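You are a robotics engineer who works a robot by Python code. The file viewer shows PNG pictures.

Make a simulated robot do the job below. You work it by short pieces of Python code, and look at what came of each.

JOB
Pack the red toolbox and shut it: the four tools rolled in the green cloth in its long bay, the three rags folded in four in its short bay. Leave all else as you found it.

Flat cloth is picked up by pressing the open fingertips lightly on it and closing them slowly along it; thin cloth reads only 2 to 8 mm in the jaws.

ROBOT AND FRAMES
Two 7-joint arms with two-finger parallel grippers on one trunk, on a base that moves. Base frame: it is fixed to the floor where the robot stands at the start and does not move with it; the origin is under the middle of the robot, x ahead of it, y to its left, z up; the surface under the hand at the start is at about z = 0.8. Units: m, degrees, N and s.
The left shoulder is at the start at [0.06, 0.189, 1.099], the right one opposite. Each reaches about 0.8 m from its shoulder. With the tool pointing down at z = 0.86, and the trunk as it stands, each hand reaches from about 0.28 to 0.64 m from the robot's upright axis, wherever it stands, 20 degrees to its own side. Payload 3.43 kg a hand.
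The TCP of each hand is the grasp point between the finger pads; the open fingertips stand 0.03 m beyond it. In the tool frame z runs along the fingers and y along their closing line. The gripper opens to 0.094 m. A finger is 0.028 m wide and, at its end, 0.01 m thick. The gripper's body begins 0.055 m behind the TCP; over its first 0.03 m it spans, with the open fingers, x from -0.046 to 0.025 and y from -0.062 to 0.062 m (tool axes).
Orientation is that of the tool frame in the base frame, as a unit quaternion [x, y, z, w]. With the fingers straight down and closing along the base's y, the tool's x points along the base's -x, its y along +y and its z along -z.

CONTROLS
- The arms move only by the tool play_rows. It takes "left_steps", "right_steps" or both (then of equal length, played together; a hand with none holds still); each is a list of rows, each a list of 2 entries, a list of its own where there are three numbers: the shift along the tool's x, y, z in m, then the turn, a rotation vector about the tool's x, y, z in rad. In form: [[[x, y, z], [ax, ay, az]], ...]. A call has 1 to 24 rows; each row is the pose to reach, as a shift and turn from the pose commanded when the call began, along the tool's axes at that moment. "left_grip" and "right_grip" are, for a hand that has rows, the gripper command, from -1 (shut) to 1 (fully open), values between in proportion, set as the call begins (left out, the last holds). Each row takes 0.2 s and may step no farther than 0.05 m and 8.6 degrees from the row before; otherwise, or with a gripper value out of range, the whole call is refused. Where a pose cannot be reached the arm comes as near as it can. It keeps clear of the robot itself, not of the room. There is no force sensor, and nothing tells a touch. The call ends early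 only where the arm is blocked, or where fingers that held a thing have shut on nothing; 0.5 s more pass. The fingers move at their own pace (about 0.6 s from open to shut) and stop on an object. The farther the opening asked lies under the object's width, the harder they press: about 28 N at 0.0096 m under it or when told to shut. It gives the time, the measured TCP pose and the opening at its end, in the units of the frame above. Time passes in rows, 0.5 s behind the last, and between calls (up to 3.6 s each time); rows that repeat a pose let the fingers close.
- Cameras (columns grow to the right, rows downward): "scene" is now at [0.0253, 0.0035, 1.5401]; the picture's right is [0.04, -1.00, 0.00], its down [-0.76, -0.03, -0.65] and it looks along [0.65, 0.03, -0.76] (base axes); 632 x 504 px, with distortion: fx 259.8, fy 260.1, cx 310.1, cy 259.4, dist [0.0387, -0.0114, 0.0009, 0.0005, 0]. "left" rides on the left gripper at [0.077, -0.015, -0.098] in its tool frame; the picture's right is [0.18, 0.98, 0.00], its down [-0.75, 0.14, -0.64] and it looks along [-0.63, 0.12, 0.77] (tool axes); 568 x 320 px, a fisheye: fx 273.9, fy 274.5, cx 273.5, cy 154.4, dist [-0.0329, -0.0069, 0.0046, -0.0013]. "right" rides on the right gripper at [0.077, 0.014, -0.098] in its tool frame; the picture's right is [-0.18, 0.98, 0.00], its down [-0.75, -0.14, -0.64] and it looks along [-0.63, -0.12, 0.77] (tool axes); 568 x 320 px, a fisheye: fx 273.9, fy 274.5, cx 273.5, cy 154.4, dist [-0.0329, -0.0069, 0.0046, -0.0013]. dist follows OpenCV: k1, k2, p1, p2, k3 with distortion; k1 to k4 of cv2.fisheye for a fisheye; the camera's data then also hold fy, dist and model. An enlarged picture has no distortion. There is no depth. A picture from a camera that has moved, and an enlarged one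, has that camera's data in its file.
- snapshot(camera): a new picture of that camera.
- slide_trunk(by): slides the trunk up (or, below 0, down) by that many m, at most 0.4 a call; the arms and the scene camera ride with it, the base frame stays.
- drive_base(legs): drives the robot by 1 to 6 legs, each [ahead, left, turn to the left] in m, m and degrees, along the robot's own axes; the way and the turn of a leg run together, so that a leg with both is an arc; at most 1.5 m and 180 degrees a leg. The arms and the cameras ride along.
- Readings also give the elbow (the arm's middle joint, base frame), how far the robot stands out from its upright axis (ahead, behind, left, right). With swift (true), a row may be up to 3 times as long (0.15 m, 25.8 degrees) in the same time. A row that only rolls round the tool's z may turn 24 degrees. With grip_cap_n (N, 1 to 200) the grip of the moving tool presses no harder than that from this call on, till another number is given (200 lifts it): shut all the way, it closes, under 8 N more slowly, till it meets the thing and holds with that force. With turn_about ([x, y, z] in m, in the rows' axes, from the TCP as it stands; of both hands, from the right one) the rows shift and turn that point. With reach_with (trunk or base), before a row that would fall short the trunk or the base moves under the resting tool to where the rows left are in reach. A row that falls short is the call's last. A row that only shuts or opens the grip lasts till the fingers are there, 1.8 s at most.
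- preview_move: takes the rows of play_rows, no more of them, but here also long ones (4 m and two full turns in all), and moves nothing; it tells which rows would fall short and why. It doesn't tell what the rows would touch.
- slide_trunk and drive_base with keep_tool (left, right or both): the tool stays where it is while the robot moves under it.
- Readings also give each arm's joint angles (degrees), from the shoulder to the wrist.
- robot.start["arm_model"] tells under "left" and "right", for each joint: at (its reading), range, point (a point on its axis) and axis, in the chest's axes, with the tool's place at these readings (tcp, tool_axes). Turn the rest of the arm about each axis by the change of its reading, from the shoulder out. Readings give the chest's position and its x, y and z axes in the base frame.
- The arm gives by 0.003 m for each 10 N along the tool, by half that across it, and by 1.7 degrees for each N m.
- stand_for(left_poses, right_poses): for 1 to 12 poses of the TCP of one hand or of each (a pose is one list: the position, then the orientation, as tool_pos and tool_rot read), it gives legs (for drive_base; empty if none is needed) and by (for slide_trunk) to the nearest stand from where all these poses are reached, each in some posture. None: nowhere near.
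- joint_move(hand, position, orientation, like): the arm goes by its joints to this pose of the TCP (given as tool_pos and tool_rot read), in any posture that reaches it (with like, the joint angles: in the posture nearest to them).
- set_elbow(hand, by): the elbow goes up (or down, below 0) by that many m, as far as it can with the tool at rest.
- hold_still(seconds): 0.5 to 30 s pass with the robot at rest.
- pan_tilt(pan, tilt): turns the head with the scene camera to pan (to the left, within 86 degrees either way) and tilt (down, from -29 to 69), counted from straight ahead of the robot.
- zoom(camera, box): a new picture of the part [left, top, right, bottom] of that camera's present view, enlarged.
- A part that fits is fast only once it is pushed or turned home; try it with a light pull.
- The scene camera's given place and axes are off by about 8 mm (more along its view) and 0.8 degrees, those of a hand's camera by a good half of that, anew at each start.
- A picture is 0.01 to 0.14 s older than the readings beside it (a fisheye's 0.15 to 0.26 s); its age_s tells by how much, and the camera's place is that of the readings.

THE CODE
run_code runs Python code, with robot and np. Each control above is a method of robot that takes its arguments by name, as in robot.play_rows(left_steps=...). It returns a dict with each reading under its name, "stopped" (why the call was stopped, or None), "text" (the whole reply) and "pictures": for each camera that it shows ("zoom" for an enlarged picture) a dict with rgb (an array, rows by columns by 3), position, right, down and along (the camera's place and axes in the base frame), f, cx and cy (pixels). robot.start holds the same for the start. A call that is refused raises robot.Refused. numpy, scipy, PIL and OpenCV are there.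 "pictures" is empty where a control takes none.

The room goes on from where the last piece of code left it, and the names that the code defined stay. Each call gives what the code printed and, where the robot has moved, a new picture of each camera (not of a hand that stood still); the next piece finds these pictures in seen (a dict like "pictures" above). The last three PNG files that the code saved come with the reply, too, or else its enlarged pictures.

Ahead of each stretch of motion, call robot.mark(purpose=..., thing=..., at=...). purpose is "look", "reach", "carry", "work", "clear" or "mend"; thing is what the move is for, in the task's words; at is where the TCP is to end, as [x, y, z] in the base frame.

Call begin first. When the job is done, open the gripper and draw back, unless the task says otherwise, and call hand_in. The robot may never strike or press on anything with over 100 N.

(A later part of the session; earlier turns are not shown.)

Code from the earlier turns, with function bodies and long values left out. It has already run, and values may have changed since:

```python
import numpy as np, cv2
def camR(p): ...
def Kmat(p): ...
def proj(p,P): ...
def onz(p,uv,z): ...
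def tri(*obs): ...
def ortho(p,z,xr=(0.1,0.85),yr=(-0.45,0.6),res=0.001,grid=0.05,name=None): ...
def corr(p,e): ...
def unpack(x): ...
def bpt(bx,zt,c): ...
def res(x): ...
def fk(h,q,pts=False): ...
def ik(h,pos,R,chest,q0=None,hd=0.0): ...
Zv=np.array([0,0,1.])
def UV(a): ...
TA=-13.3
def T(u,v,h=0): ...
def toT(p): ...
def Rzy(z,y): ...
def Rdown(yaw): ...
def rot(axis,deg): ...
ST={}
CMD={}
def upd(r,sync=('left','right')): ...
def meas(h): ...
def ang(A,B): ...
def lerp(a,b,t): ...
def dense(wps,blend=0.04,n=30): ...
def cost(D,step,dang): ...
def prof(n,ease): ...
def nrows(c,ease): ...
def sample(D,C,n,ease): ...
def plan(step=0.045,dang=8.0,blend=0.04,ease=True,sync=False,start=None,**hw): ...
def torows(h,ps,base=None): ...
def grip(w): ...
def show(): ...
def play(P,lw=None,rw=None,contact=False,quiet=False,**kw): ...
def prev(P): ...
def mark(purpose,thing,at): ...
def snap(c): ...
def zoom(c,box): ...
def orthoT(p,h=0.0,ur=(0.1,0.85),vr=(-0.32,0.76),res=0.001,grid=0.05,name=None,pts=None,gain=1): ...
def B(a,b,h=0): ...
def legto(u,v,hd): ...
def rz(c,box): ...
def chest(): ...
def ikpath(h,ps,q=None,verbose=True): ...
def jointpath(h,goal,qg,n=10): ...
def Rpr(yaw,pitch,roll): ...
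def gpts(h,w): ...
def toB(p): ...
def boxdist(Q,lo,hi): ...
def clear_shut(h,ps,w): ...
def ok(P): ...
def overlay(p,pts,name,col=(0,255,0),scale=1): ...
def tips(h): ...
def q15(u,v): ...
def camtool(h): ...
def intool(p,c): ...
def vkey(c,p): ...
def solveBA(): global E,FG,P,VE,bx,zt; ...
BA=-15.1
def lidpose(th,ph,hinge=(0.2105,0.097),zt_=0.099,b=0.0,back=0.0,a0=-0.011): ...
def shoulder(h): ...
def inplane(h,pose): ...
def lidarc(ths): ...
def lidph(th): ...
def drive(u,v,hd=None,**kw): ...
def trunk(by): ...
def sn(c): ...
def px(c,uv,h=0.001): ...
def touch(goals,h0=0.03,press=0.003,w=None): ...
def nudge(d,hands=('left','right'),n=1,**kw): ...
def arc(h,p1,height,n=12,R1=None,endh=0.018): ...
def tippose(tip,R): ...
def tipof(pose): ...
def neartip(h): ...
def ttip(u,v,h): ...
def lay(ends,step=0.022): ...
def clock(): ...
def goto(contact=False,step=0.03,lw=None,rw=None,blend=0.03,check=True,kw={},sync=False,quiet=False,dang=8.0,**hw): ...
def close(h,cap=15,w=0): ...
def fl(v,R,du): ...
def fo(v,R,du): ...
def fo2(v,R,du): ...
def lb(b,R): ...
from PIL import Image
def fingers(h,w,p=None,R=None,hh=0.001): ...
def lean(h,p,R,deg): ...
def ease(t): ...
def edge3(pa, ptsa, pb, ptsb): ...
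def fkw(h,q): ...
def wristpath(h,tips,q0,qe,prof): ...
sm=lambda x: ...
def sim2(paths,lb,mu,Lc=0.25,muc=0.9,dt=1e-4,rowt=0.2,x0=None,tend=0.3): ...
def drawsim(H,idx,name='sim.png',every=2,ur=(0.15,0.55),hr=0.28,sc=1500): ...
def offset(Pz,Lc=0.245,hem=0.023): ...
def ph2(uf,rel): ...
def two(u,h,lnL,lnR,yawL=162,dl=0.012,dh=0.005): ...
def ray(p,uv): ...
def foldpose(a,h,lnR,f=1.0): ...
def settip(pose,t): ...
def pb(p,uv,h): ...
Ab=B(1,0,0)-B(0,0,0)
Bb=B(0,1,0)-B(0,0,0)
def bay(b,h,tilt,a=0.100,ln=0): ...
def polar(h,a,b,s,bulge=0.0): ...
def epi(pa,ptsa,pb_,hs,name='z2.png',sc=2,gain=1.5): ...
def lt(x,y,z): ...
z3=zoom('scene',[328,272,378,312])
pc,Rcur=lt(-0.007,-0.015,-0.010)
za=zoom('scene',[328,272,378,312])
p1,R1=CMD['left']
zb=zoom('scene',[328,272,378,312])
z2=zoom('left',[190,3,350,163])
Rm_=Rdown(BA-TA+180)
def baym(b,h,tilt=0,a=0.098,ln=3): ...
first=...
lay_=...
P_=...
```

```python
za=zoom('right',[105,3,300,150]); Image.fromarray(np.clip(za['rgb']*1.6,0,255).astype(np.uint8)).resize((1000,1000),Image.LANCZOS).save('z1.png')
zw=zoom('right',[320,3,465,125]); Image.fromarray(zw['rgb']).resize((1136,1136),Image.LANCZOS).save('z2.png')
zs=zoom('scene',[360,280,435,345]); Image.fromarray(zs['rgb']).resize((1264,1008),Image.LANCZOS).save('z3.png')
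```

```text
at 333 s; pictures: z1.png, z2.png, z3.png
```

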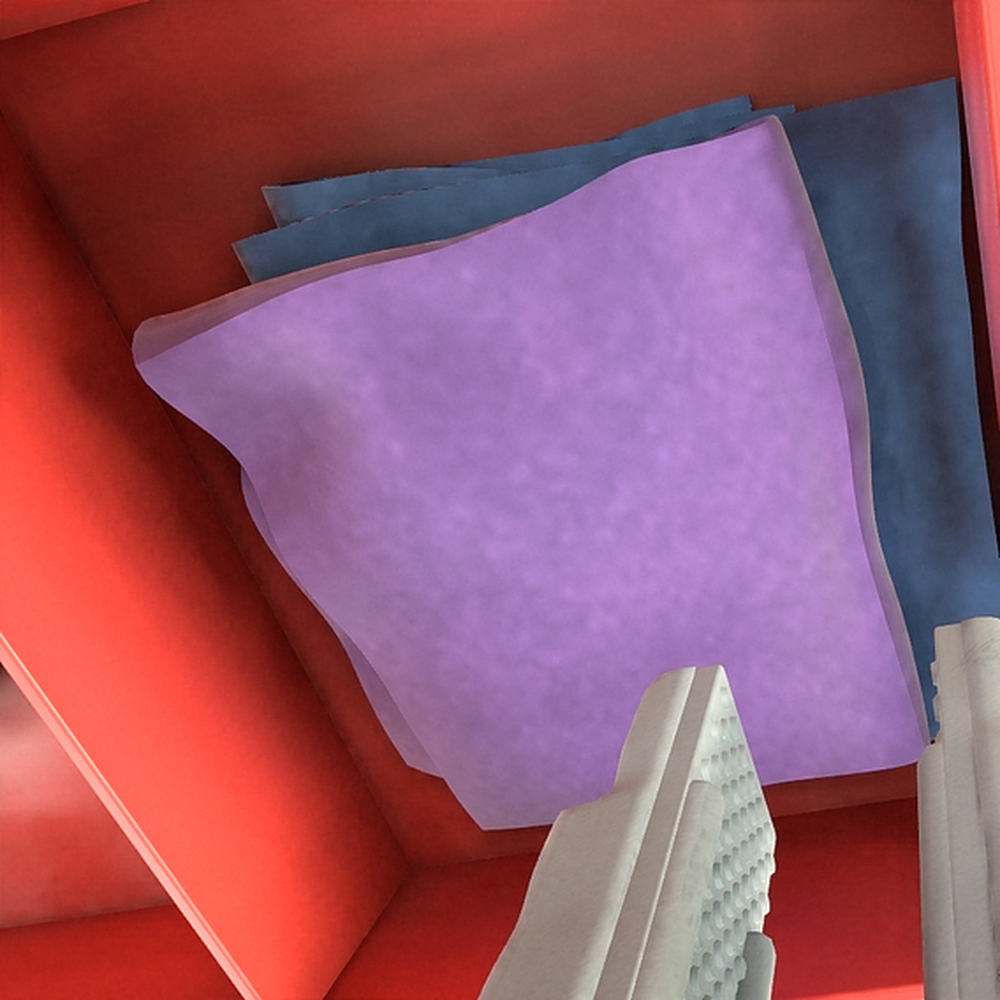

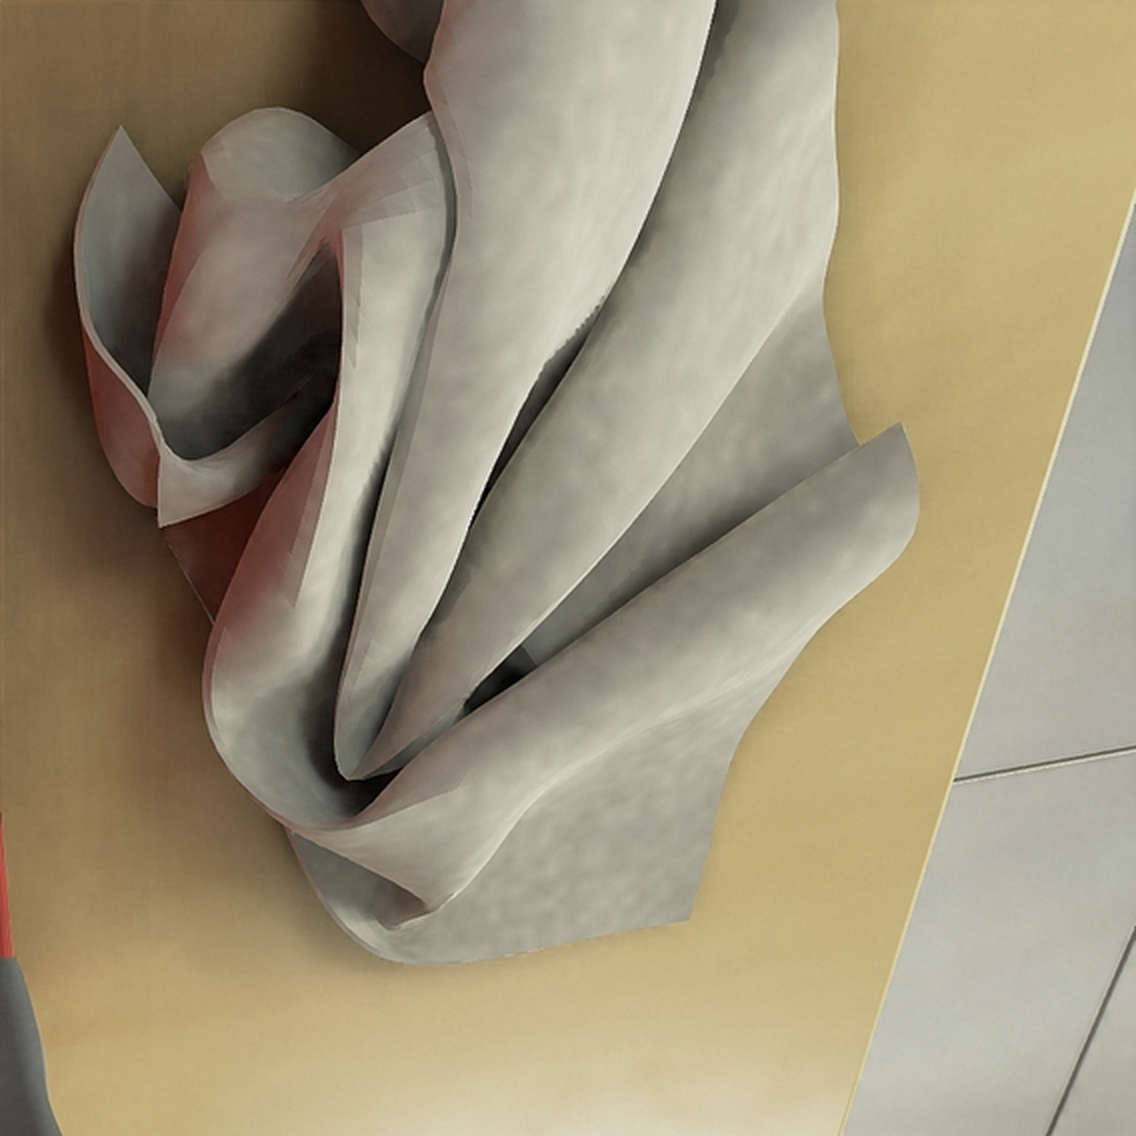

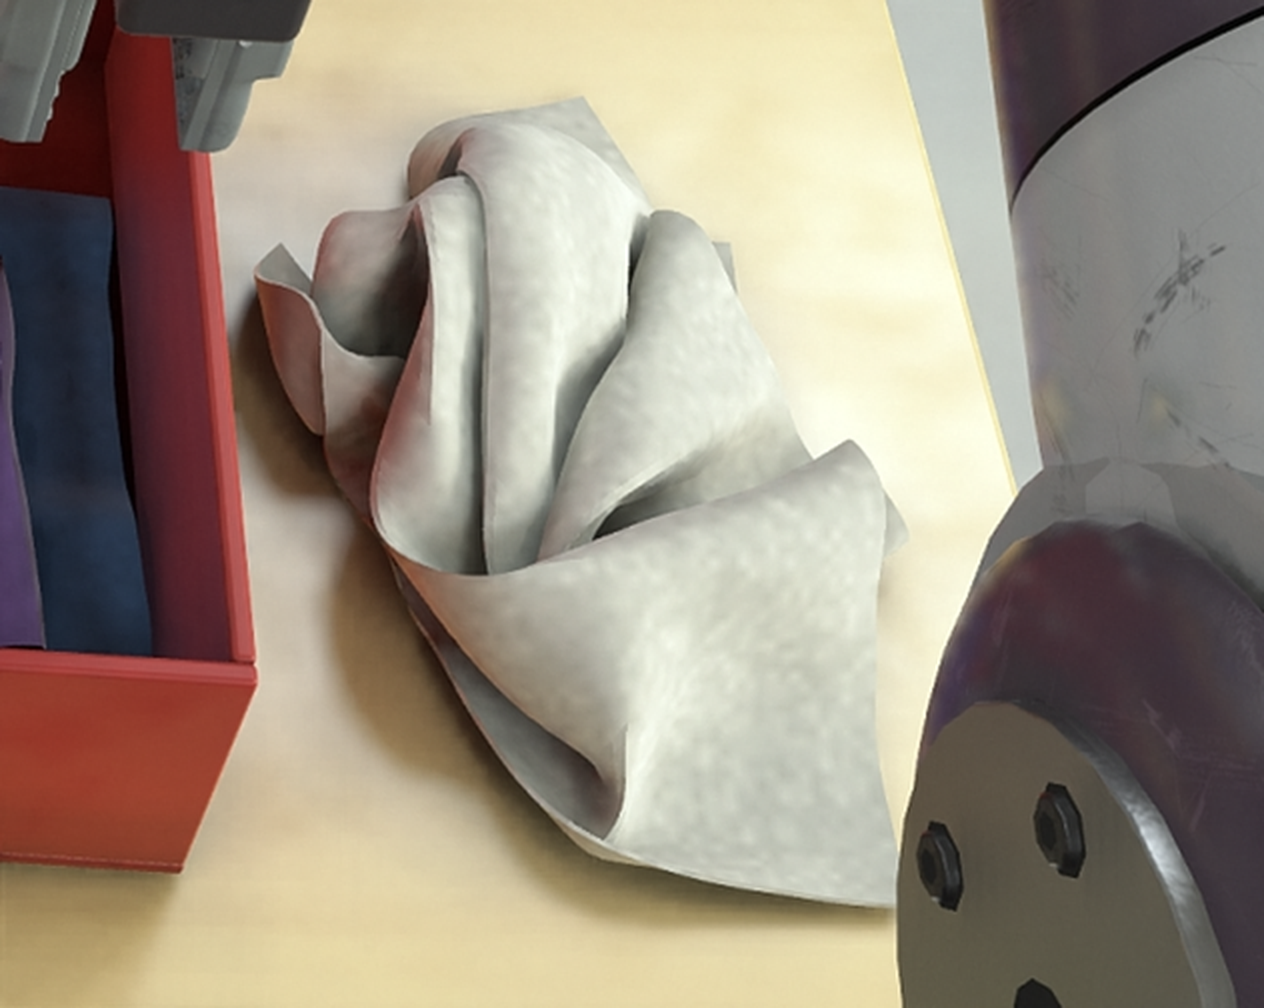

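```python
k=568/1000
for nm,uv,hh in [('blue low1',(750,97),0.004),('blue low2',(793,107),0.006),('blue top',(955,78),0.009),('blue crease low',(263,187),0.006),('blue crease up',(233,243),0.022),
                 ('purple far left',(135,350),0.035),('purple far right',(775,118),0.025),('purple near left top',(485,828),0.022),('purple near left low',(410,765),0.015),('purple near right',(920,762),0.02)]:
    print(nm,pb(za,(uv[0]*k,uv[1]*k),hh))
zb=zoom('right',[125,1,235,50]); Image.fromarray(np.clip(zb['rgb']*1.8,0,255).astype(np.uint8)).resize((1136,1136),Image.LANCZOS).save('z1.png')
```

```text
blue low1 [ 0.1714 -0.2352  0.004 ]
blue low2 [ 0.1681 -0.2438  0.006 ]
blue top [ 0.1667 -0.2771  0.009 ]
blue crease low [ 0.1753 -0.1276  0.006 ]
blue crease up [ 0.1668 -0.1245  0.022 ]
purple far left [ 0.1527 -0.1008  0.035 ]
purple far right [ 0.1667 -0.2418  0.025 ]
purple near left top [ 0.0206 -0.1178  0.022 ]
purple near left low [ 0.0407 -0.1009  0.015 ]
purple near right [ 0.0203 -0.2464  0.02  ]
at 333 s; pictures: z1.png
```

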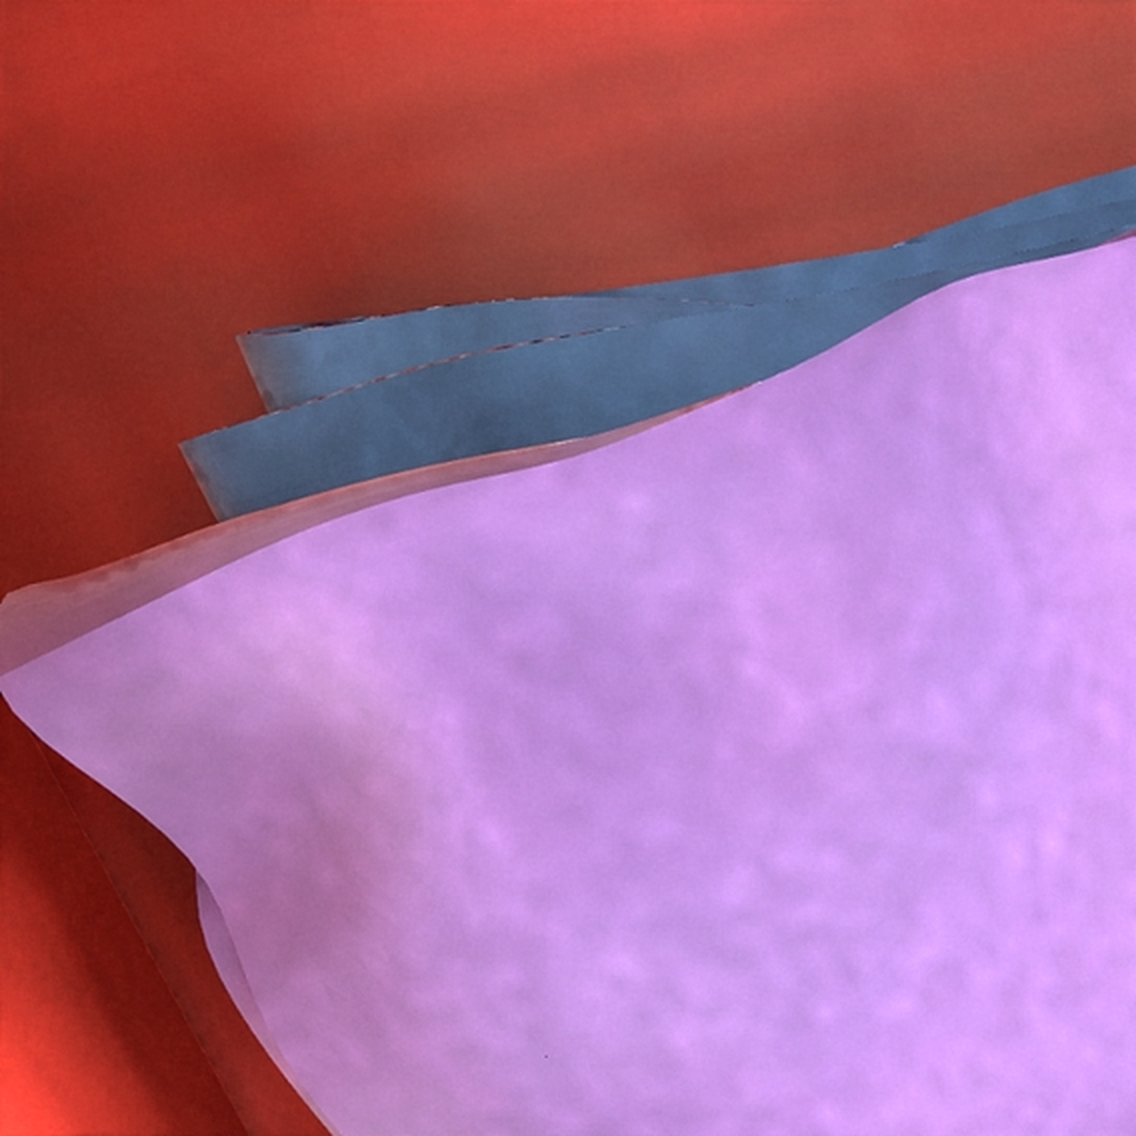

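```python
for nm,a,b in [('standing corner',(281,243),(120,126)),('edge1',(255,275),(78,270)),('edge2',(310,297),(150,400)),('edge3',(325,340),(161,452)),('foot',(322,435),(160,526)),('lobe',(335,215),(203,152)),('rightlobe',(852,440),(902,423))]:
    c,e=tri((zs,(a[0]/2,a[1]/2)),(zw,(b[0]/2,b[1]/2))); print(nm,toT(c).round(4),e)
print('near corner',px(zw,(345,459.5)),px(zw,(260,477)),px(zw,(362,390)))
print('far corner',px(zs,(583/2,97/2)),'small',px(zs,(730/2,243/2)))
epi(zs,np.array([(281,243),(255,275),(310,297),(312,275),(322,435)])/2,zw,np.arange(0.0,0.06,0.01))
z3=zoom('scene',[368,292,392,312]); Image.fromarray(z3['rgb']).save('z3.png')
```

```text
standing corner [ 0.6964 -0.1233  0.0001] [0.0001, 0.0001]
edge1 [ 0.6794 -0.1131  0.0127] [0.0001, 0.0001]
edge2 [ 0.6614 -0.1198  0.0328] [0.0003, 0.0003]
edge3 [ 0.6528 -0.1225  0.0288] [0.0002, 0.0002]
foot [ 0.6379 -0.124   0.0128] [0.0008, 0.0008]
lobe [ 0.6909 -0.1313  0.0213] [0.0001, 0.0001]
rightlobe [ 0.6326 -0.2365  0.0288] [0.0013, 0.0013]
near corner [ 0.5302 -0.2385  0.001 ] [ 0.5285 -0.2031  0.001 ] [ 0.5622 -0.2393  0.001 ]
far corner [ 0.7402 -0.2013  0.001 ] small [ 0.6998 -0.229   0.001 ]
at 333 s; pictures: z2.png, z3.png
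```

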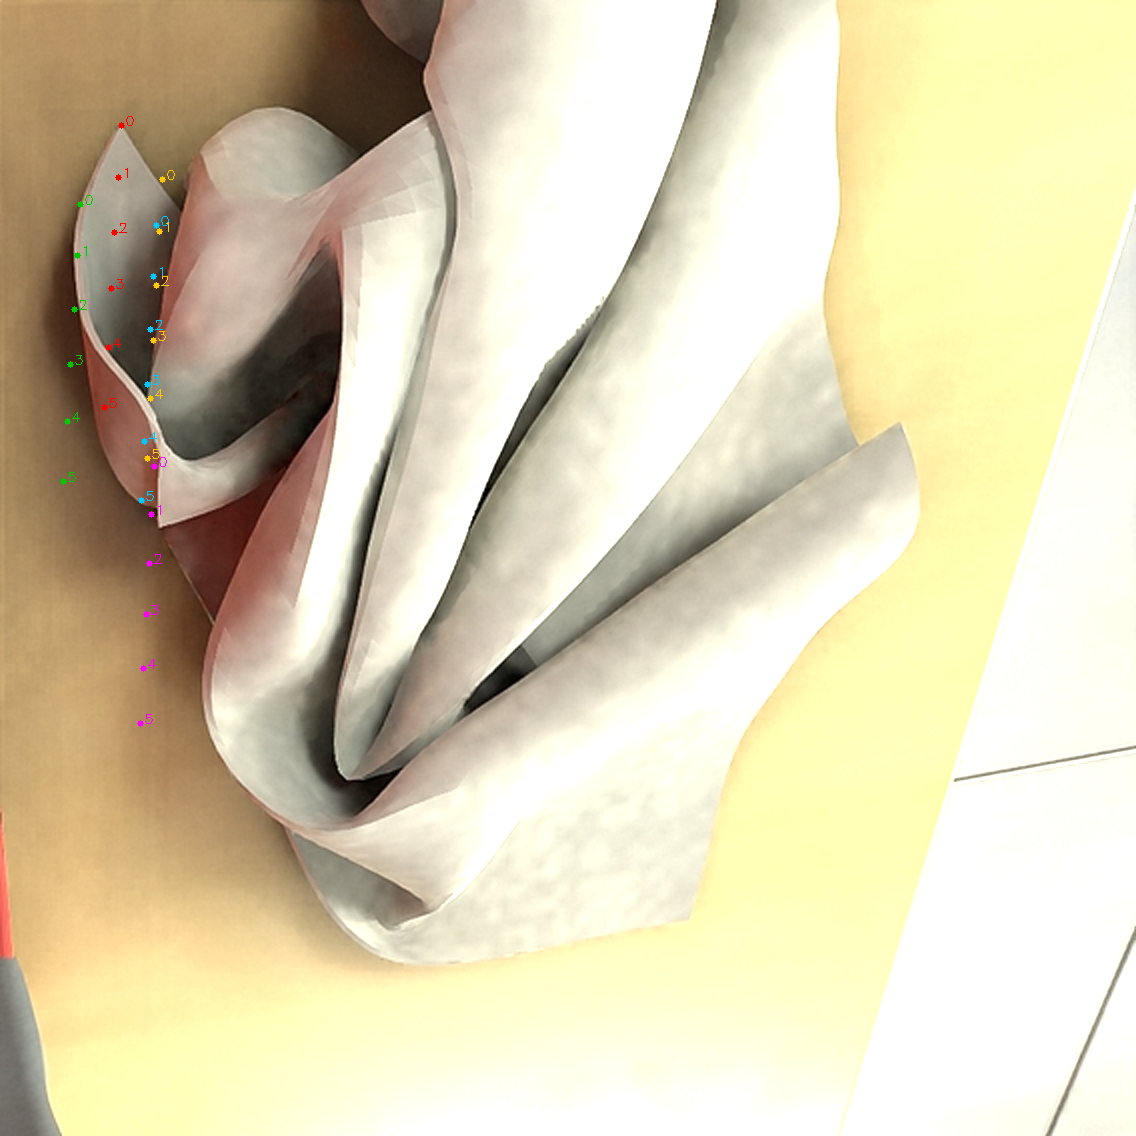

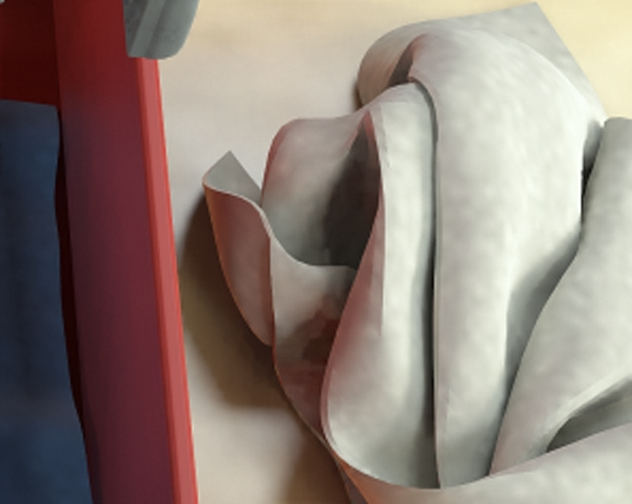

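```python
for uv in [(902,423),(800,478),(700,545),(600,615),(500,690)]:
    print(uv,px(zw,(uv[0]/2,uv[1]/2),0.029).round(3))
edge3(zs,[(800/2,468/2),(750/2,488/2),(700/2,505/2),(650/2,525/2)],zw,np.array([(902,423),(800,478),(700,545),(600,615),(500,690),(400,770)])/2)
edge3(zs,[(880/2,490/2),(884/2,540/2),(877/2,620/2),(876/2,720/2)],zw,np.array([(902,423),(918,480),(912,540),(880,580),(820,630),(740,740),(715,820),(690,919)])/2)
orthoT(zw,0.02,ur=(0.5,0.72),vr=(-0.29,-0.09),res=0.00025,grid=0.01,name='o1.png')
```

```text
(902, 423) [ 0.633 -0.238  0.029]
(800, 478) [ 0.628 -0.224  0.029]
(700, 545) [ 0.62  -0.21   0.029]
(600, 615) [ 0.612 -0.196  0.029]
(500, 690) [ 0.602 -0.18   0.029]
(400.0, 234.0) [ 0.6257 -0.2232  0.0267] [0.0001, 0.0001] [391.4 244.8]
(375.0, 244.0) [ 0.6197 -0.2109  0.0278] [0.0, 0.0] [350.  272.5]
(350.0, 252.5) [ 0.6138 -0.1983  0.03  ] [0.0001, 0.0001] [310.3 300.3]
(325.0, 262.5) [ 0.6075 -0.1859  0.032 ] [0.0, 0.0] [272.4 328.2]
(440.0, 245.0) [ 0.6134 -0.234   0.0401] [0.0, 0.0] [443.3 285.9]
(442.0, 270.0) [ 0.6061 -0.2358  0.0315] [0.0, 0.0] [426.6 301.2]
(438.5, 310.0) [ 0.5923 -0.2345  0.0216] [0.0001, 0.0001] [396.2 334. ]
(438.0, 360.0) [ 0.5724 -0.2321  0.0145] [0.0, 0.0] [366.6 381. ]
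at 333 s; pictures: o1.png
```

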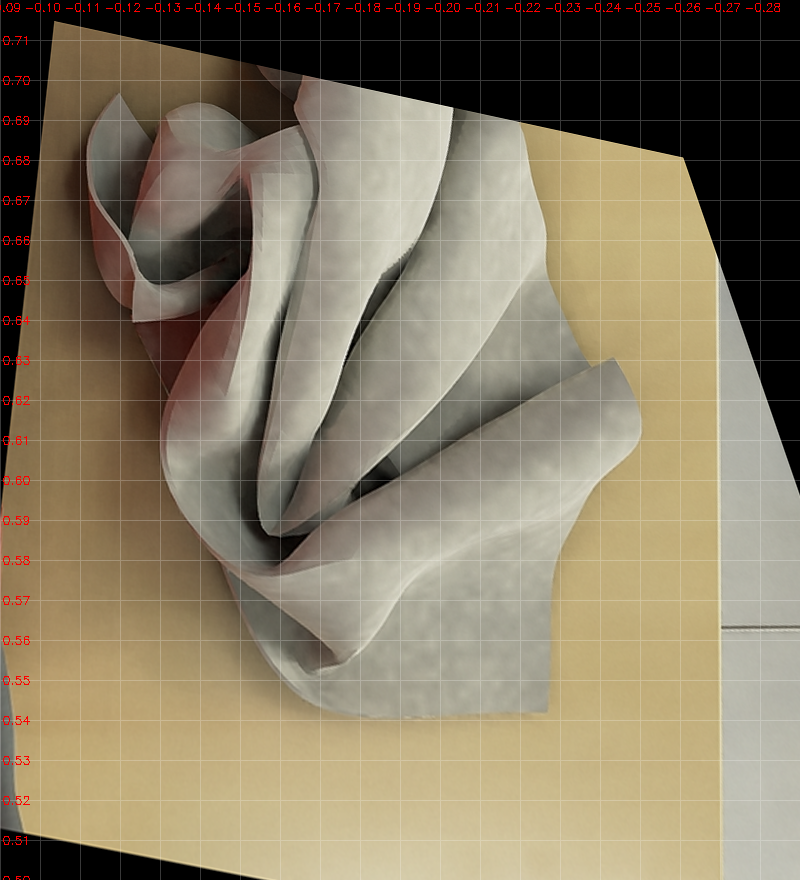

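```python
Rw=Rdown(116); gw=(0.615,-0.2255)
P_=plan(step=0.03,blend=0.04,right=[(T(0.625,-0.17,0.165),Rdown(135)),(T(gw[0],gw[1],0.11),Rw),(T(gw[0],gw[1],0.088),Rw)])
if ok(P_):
    mark('reach','white rag',T(gw[0],gw[1],0.042))
    play(P_,rw=0.038)
    zw=zoom('right',[170,3,370,163]); Image.fromarray(zw['rgb']).resize((1136,1136),Image.LANCZOS).save('z2.png')
    p0,R0=CMD['right']
    pts=[p0+R0@np.array([x,y,0.03+dz]) for dz in (0.028,0.046) for x in (-0.014,0.014) for y in (-0.029,-0.019,0.019,0.029)]
    overlay(zw,pts,'z2.png',scale=2)
```

```text
err {'right': ([-0.0006, -0.0007, 0.0005], np.float64(0.38))}
left T [0.4836 0.0584 0.2328] w 0.0138 q [-27.9, 4.0, 61.7, 122.4, -19.7, -78.0, 12.0]
right T [ 0.6145 -0.2263  0.0885] w 0.0375 q [17.7, 49.3, 14.9, 90.5, -0.5, 25.5, -132.6]
t 335.8 base T [0.144 0.091] -13.1 chest z 1.1886 stopped None
at 336 s; pictures: scene, right, z2.png
```

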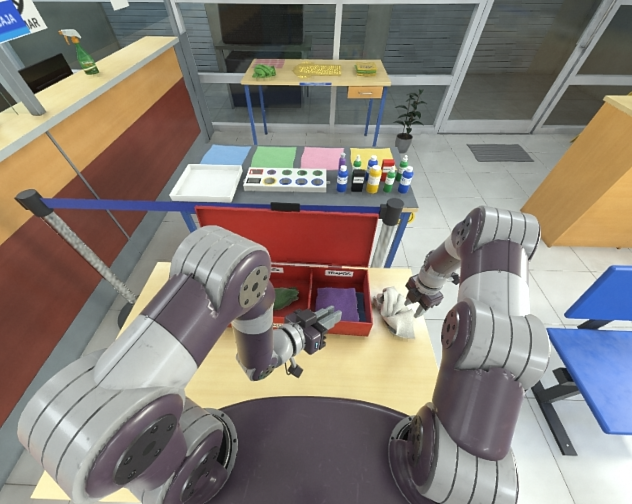

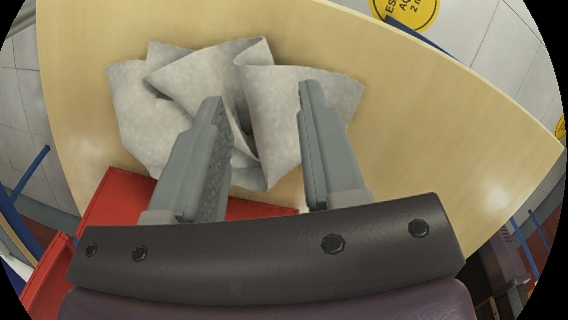

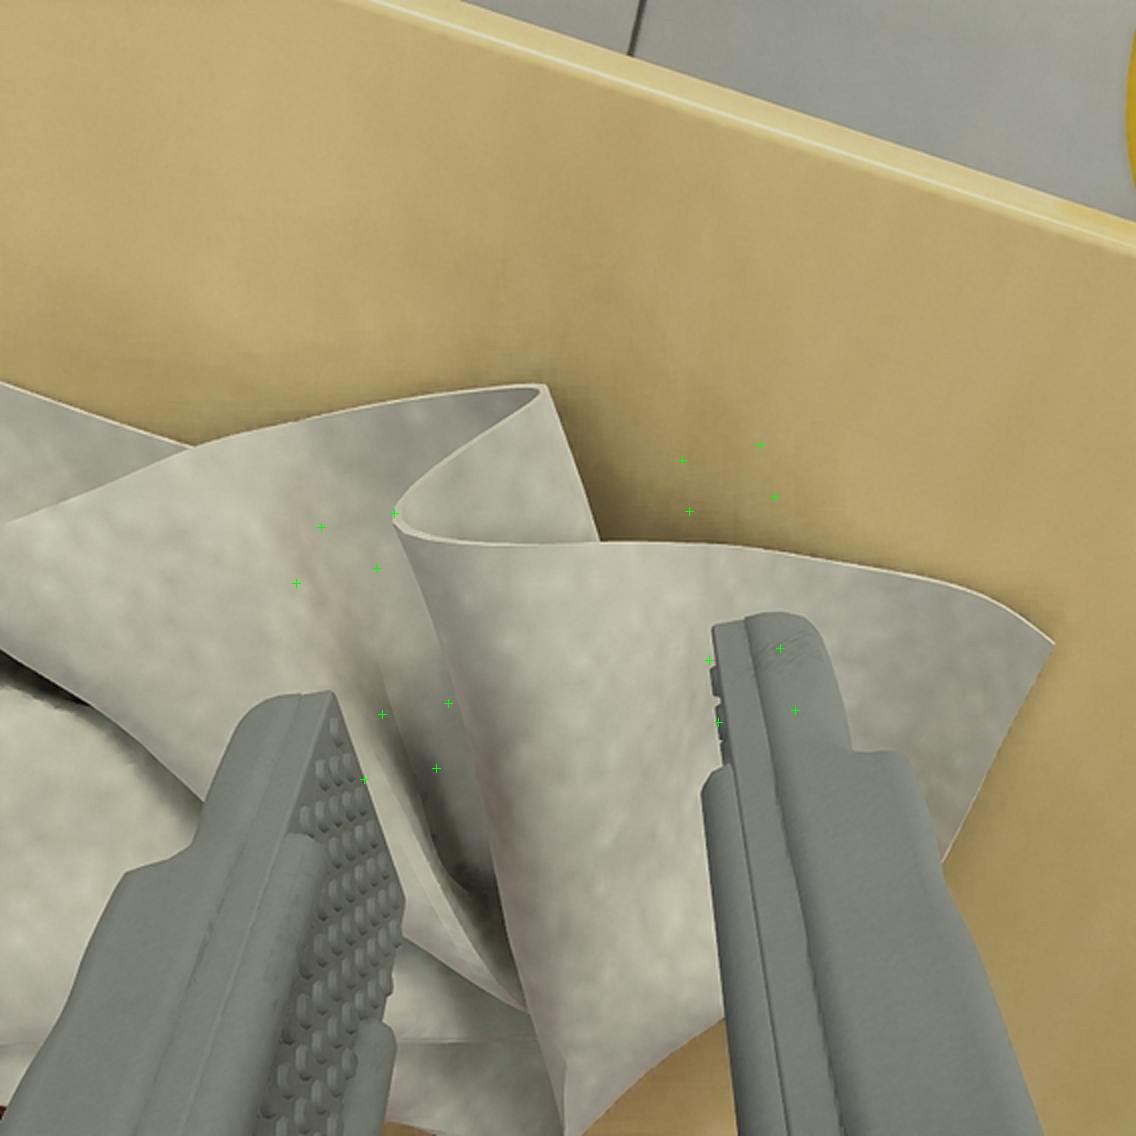

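```python
gp=T(gw[0]+0.003,gw[1]+0.002,0.045)
goto(right=[(gp+Zv*0.025,Rw),(gp,Rw)],step=0.016,blend=0.01,quiet=True)
mark('work','white rag',gp)
play({'right':[CMD['right']]},rw=0,grip_cap_n=15,quiet=True); print(ST['right_width'])
pw=T(0.53,-0.14,0.395)
P_=plan(step=0.03,blend=0.06,dang=7.8,right=[(gp+Zv*0.06,Rw),(T(0.58,-0.21,0.27),lean('right',pw,Rdown(60),5)),(pw,lean('right',pw,Rdown(-5),14))])
print(len(P_['right']))
if ST['right_width']>0.001 and ok(P_):
    mark('carry','white rag',pw)
    play(P_)
```

```text
0.0083
19
err {'right': ([0.0003, -0.0011, 0.001], np.float64(0.58))}
left T [0.4832 0.0583 0.2331] w 0.0138 q [-27.8, 4.0, 61.6, 122.3, -19.8, -77.9, 12.0]
right T [ 0.5306 -0.141   0.396 ] w 0.003 q [8.2, -4.2, 4.7, 119.1, 0.7, 46.7, -3.5]
t 343.5 base T [0.144 0.091] -13.1 chest z 1.1887 stopped None
at 344 s; pictures: scene, right
```

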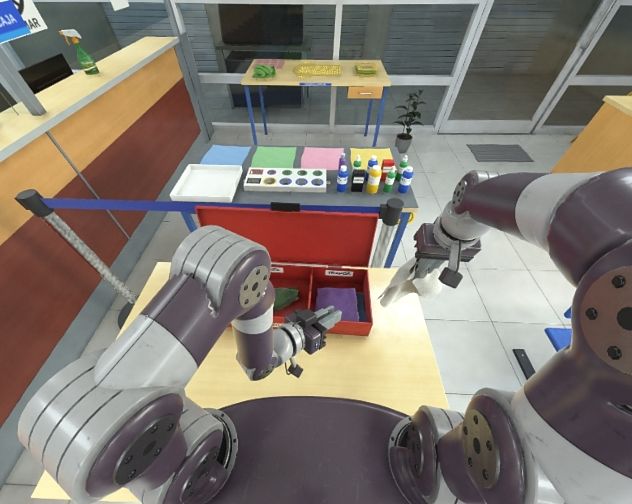

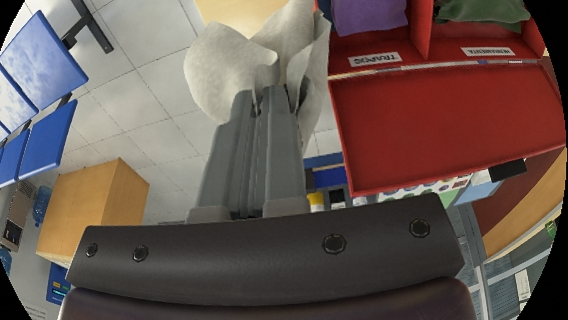

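```python
mark('carry','white rag',T(0.30,-0.07,0.395))
drive(-0.085,0.165,-13.3)
```

```text
leg [-0.229  0.074 -0.2  ] stopped None
left T [0.2581 0.1315 0.232 ] w 0.0138 q [-27.8, 4.0, 61.6, 122.3, -19.8, -77.9, 12.0]
right T [ 0.3061 -0.0682  0.395 ] w 0.003 q [8.1, -4.4, 4.7, 119.3, 0.4, 46.6, -2.9]
t 346.2 base T [-0.0788  0.1645] -12.4 chest z 1.1883 stopped None
at 346 s; pictures: scene, right, left
```

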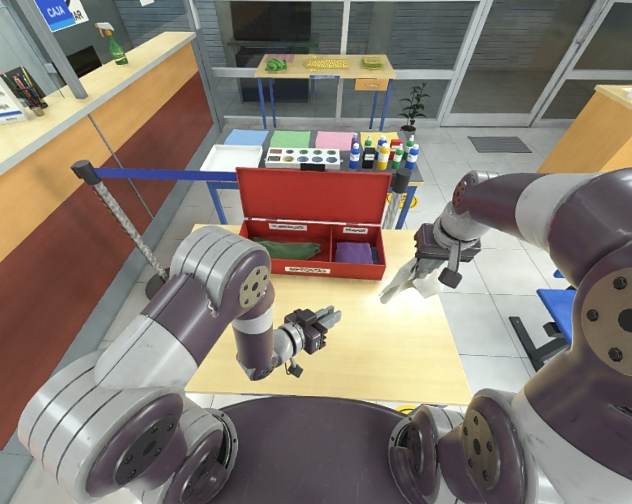

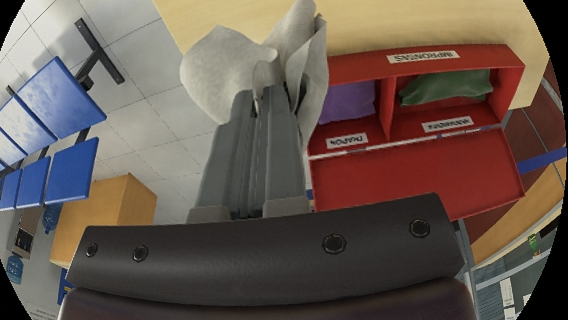

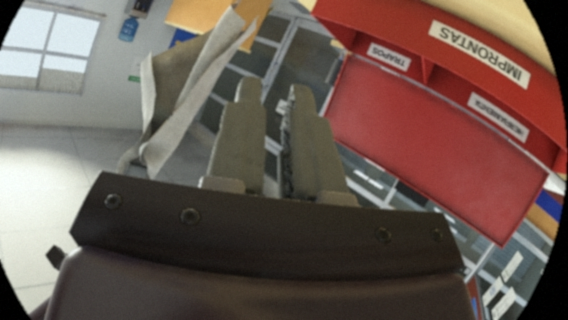

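```python
z1=zoom('scene',[365,245,465,325]); Image.fromarray(z1['rgb']).resize((1264,1008),Image.LANCZOS).save('z1.png')
pl=snap('left'); pr=snap('right')
Image.fromarray(np.vstack([pl['rgb'],pr['rgb']])).resize((1136,1280),Image.LANCZOS).save('l.png')
```

```text
at 350 s; pictures: z1.png, l.png
```

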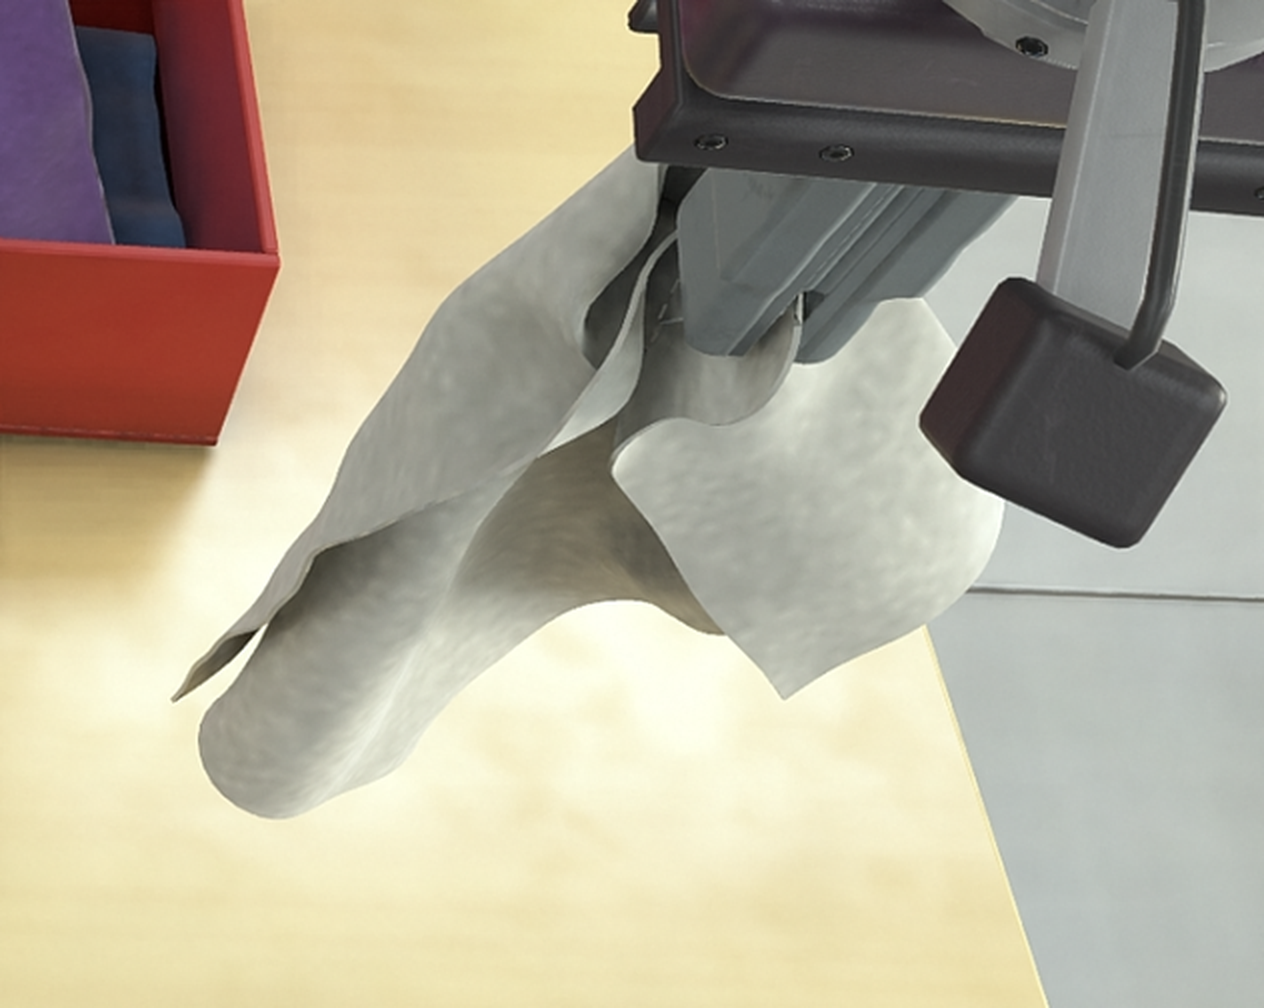

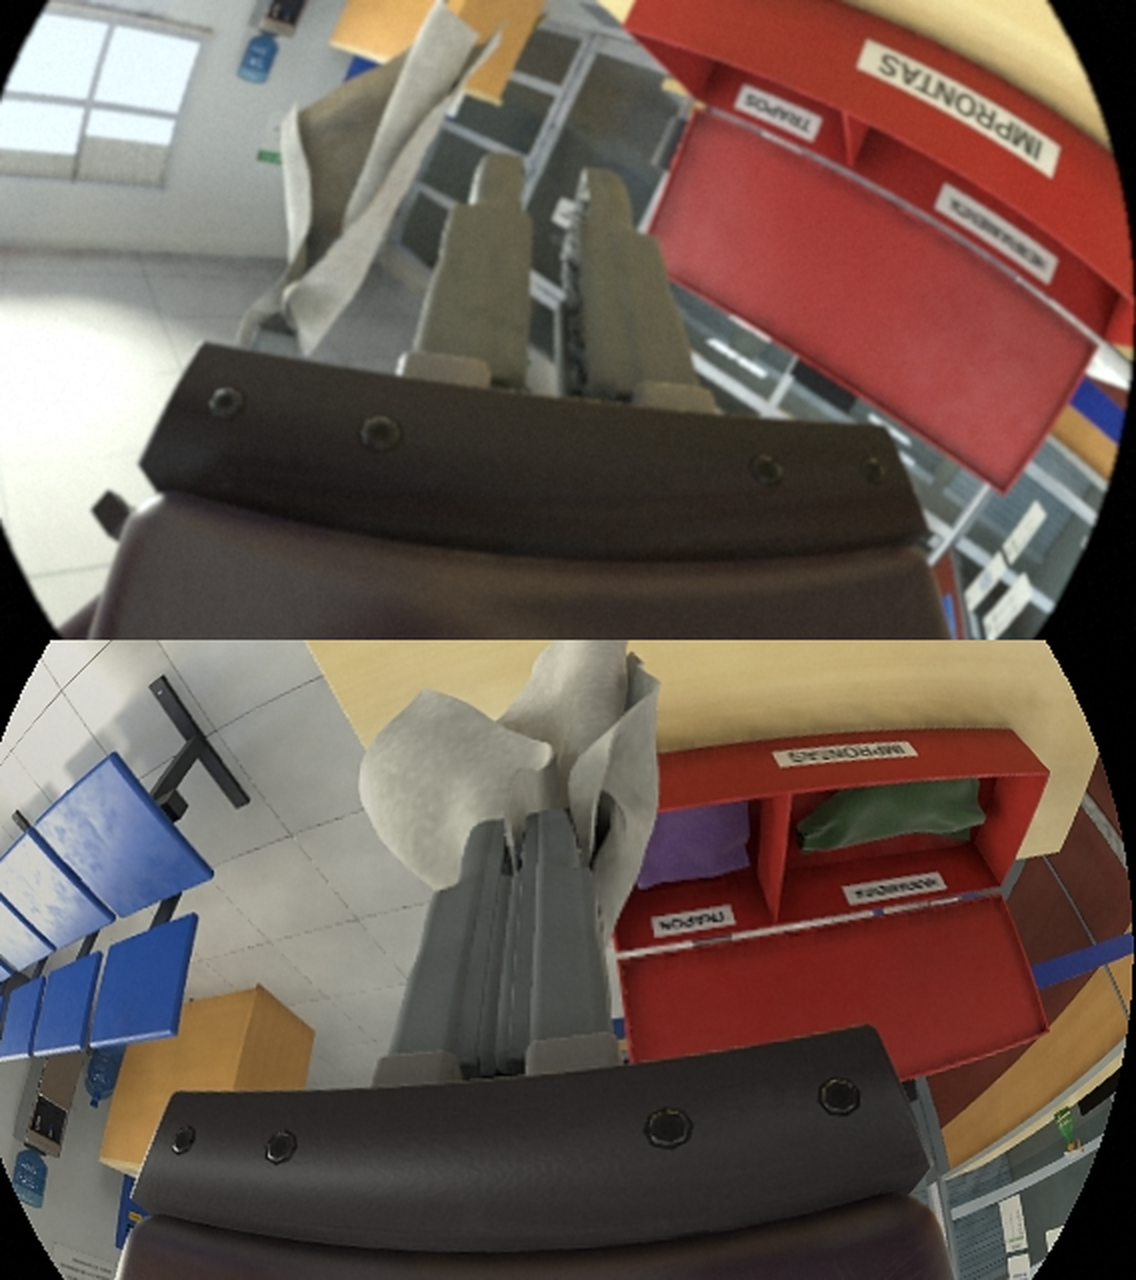

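```python
z2=zoom('left',[100,2,275,177])
epi(z1,np.array([(785,697),(173,700),(612,468),(280,818),(320,548),(720,633)])/2,z2,np.arange(0.06,0.40,0.02),gain=1.2)
z3=zoom('right',[170,2,340,140]); Image.fromarray(z3['rgb']).resize((1136,1136),Image.LANCZOS).save('z3.png')
print(tri((z1,(785/2,697/2)),(pr,(425/2,(689-640)/2))))
```

```text
(array([ 0.2691, -0.1809,  1.0523]), [0.0003, 0.0003])
at 350 s; pictures: z2.png, z3.png
```

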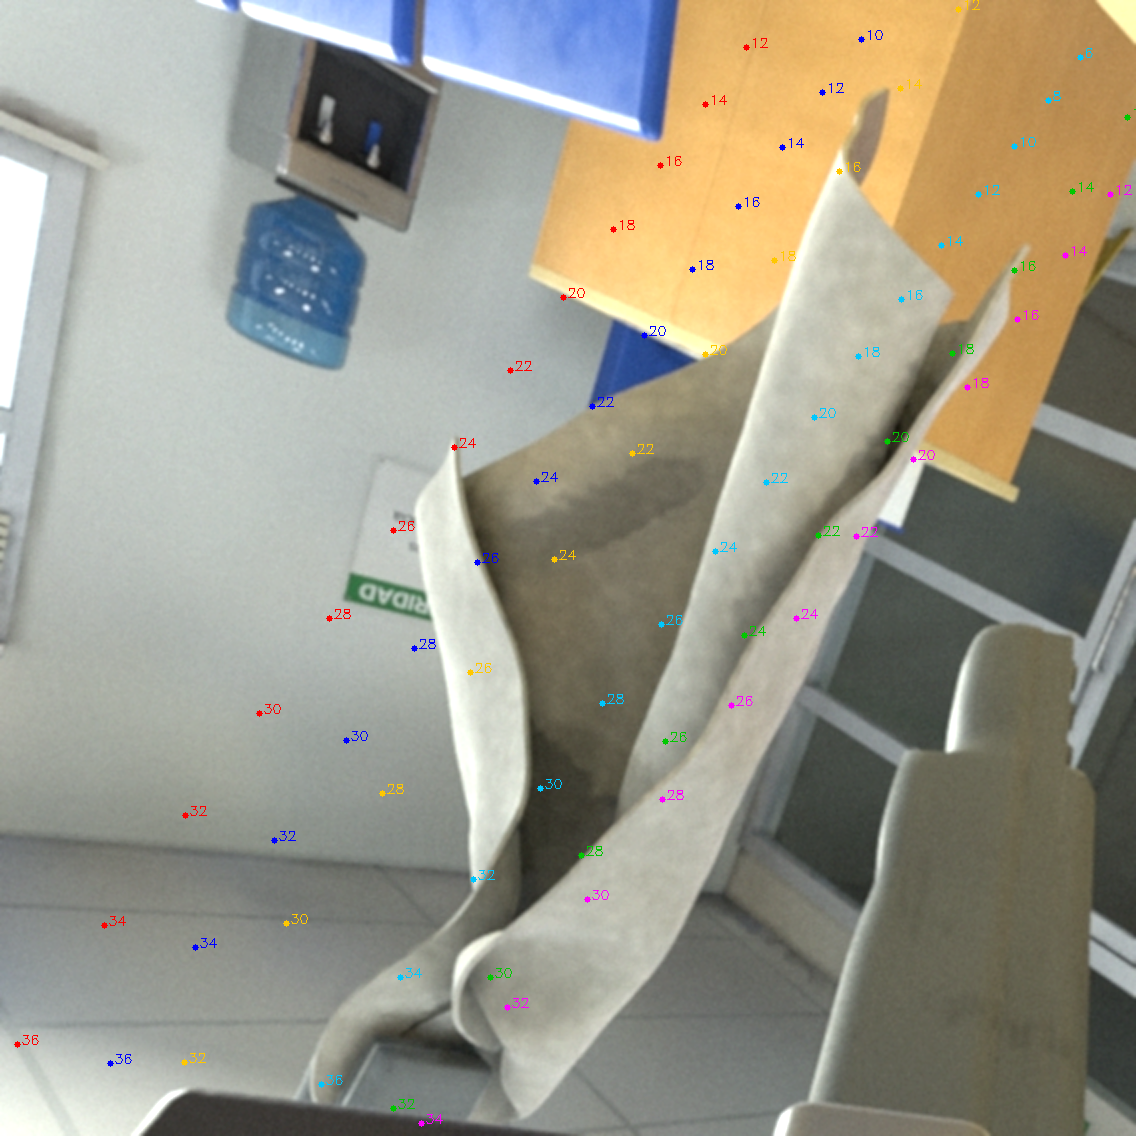

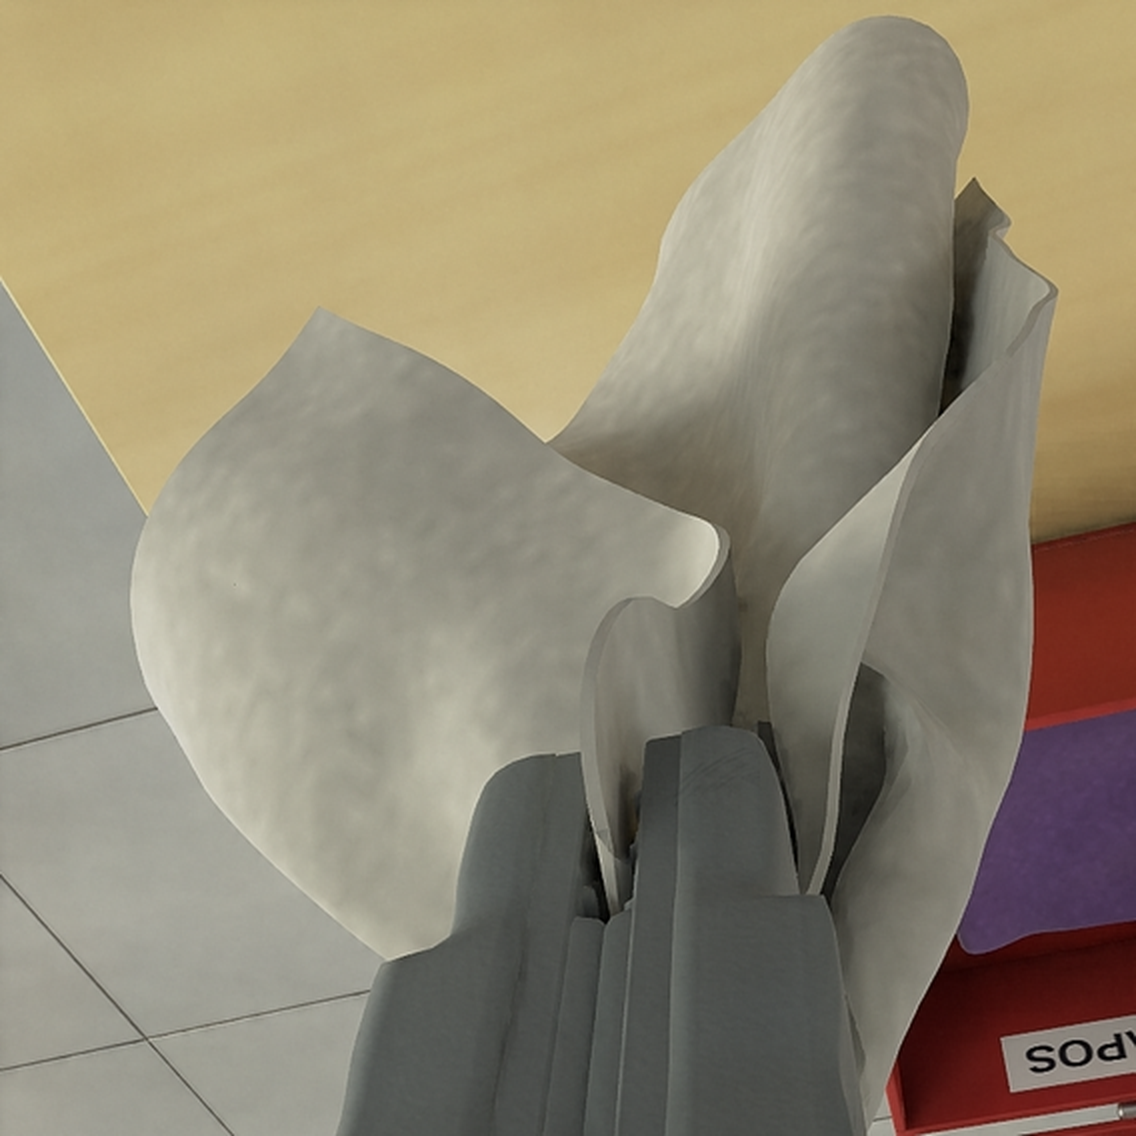

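```python
c,e=tri((z1,(173/2,700/2)),(z2,(1028/2,243/2)),(z3,(975/2,178/2))); print('C2',toT(c).round(4),e)
za=zoom('scene',[374,286,404,310]); Image.fromarray(za['rgb']).resize((1264,1008),Image.LANCZOS).save('z1.png')
zb=zoom('left',[205,2,265,62]); Image.fromarray(zb['rgb']).resize((1136,1136),Image.LANCZOS).save('z2.png')
zc=zoom('right',[295,2,345,52]); Image.fromarray(zc['rgb']).save('z3.png')
edge3(z1,np.array([(215,645),(255,610),(320,548),(420,512),(520,468)])/2,z2,np.array([(1028,243),(1008,280),(985,345),(930,410),(900,460),(830,525),(740,660),(690,760),(600,845),(510,930)])/2)
```

```text
C2 [ 0.3521 -0.0156  0.1548] [0.0014, 0.0007, 0.0011]
[107.5 322.5] [ 0.3571 -0.0229  0.1732] [0.0, 0.0] [492.9 171.4]
[127.5 305. ] [ 0.3102 -0.0067  0.2602] [0.0, 0.0] [354.5 361. ]
[160. 274.] [ 0.3176 -0.018   0.2718] [0.0001, 0.0001] [345. 380.]
[210. 256.] [ 0.4169 -0.0872  0.1435] [0.0, 0.0] [507.8 133. ]
[260. 234.] [ 0.3043 -0.0402  0.3215] [0.0012, 0.0012] [256.6 463.5]
at 350 s; pictures: z1.png, z2.png, z3.png
```

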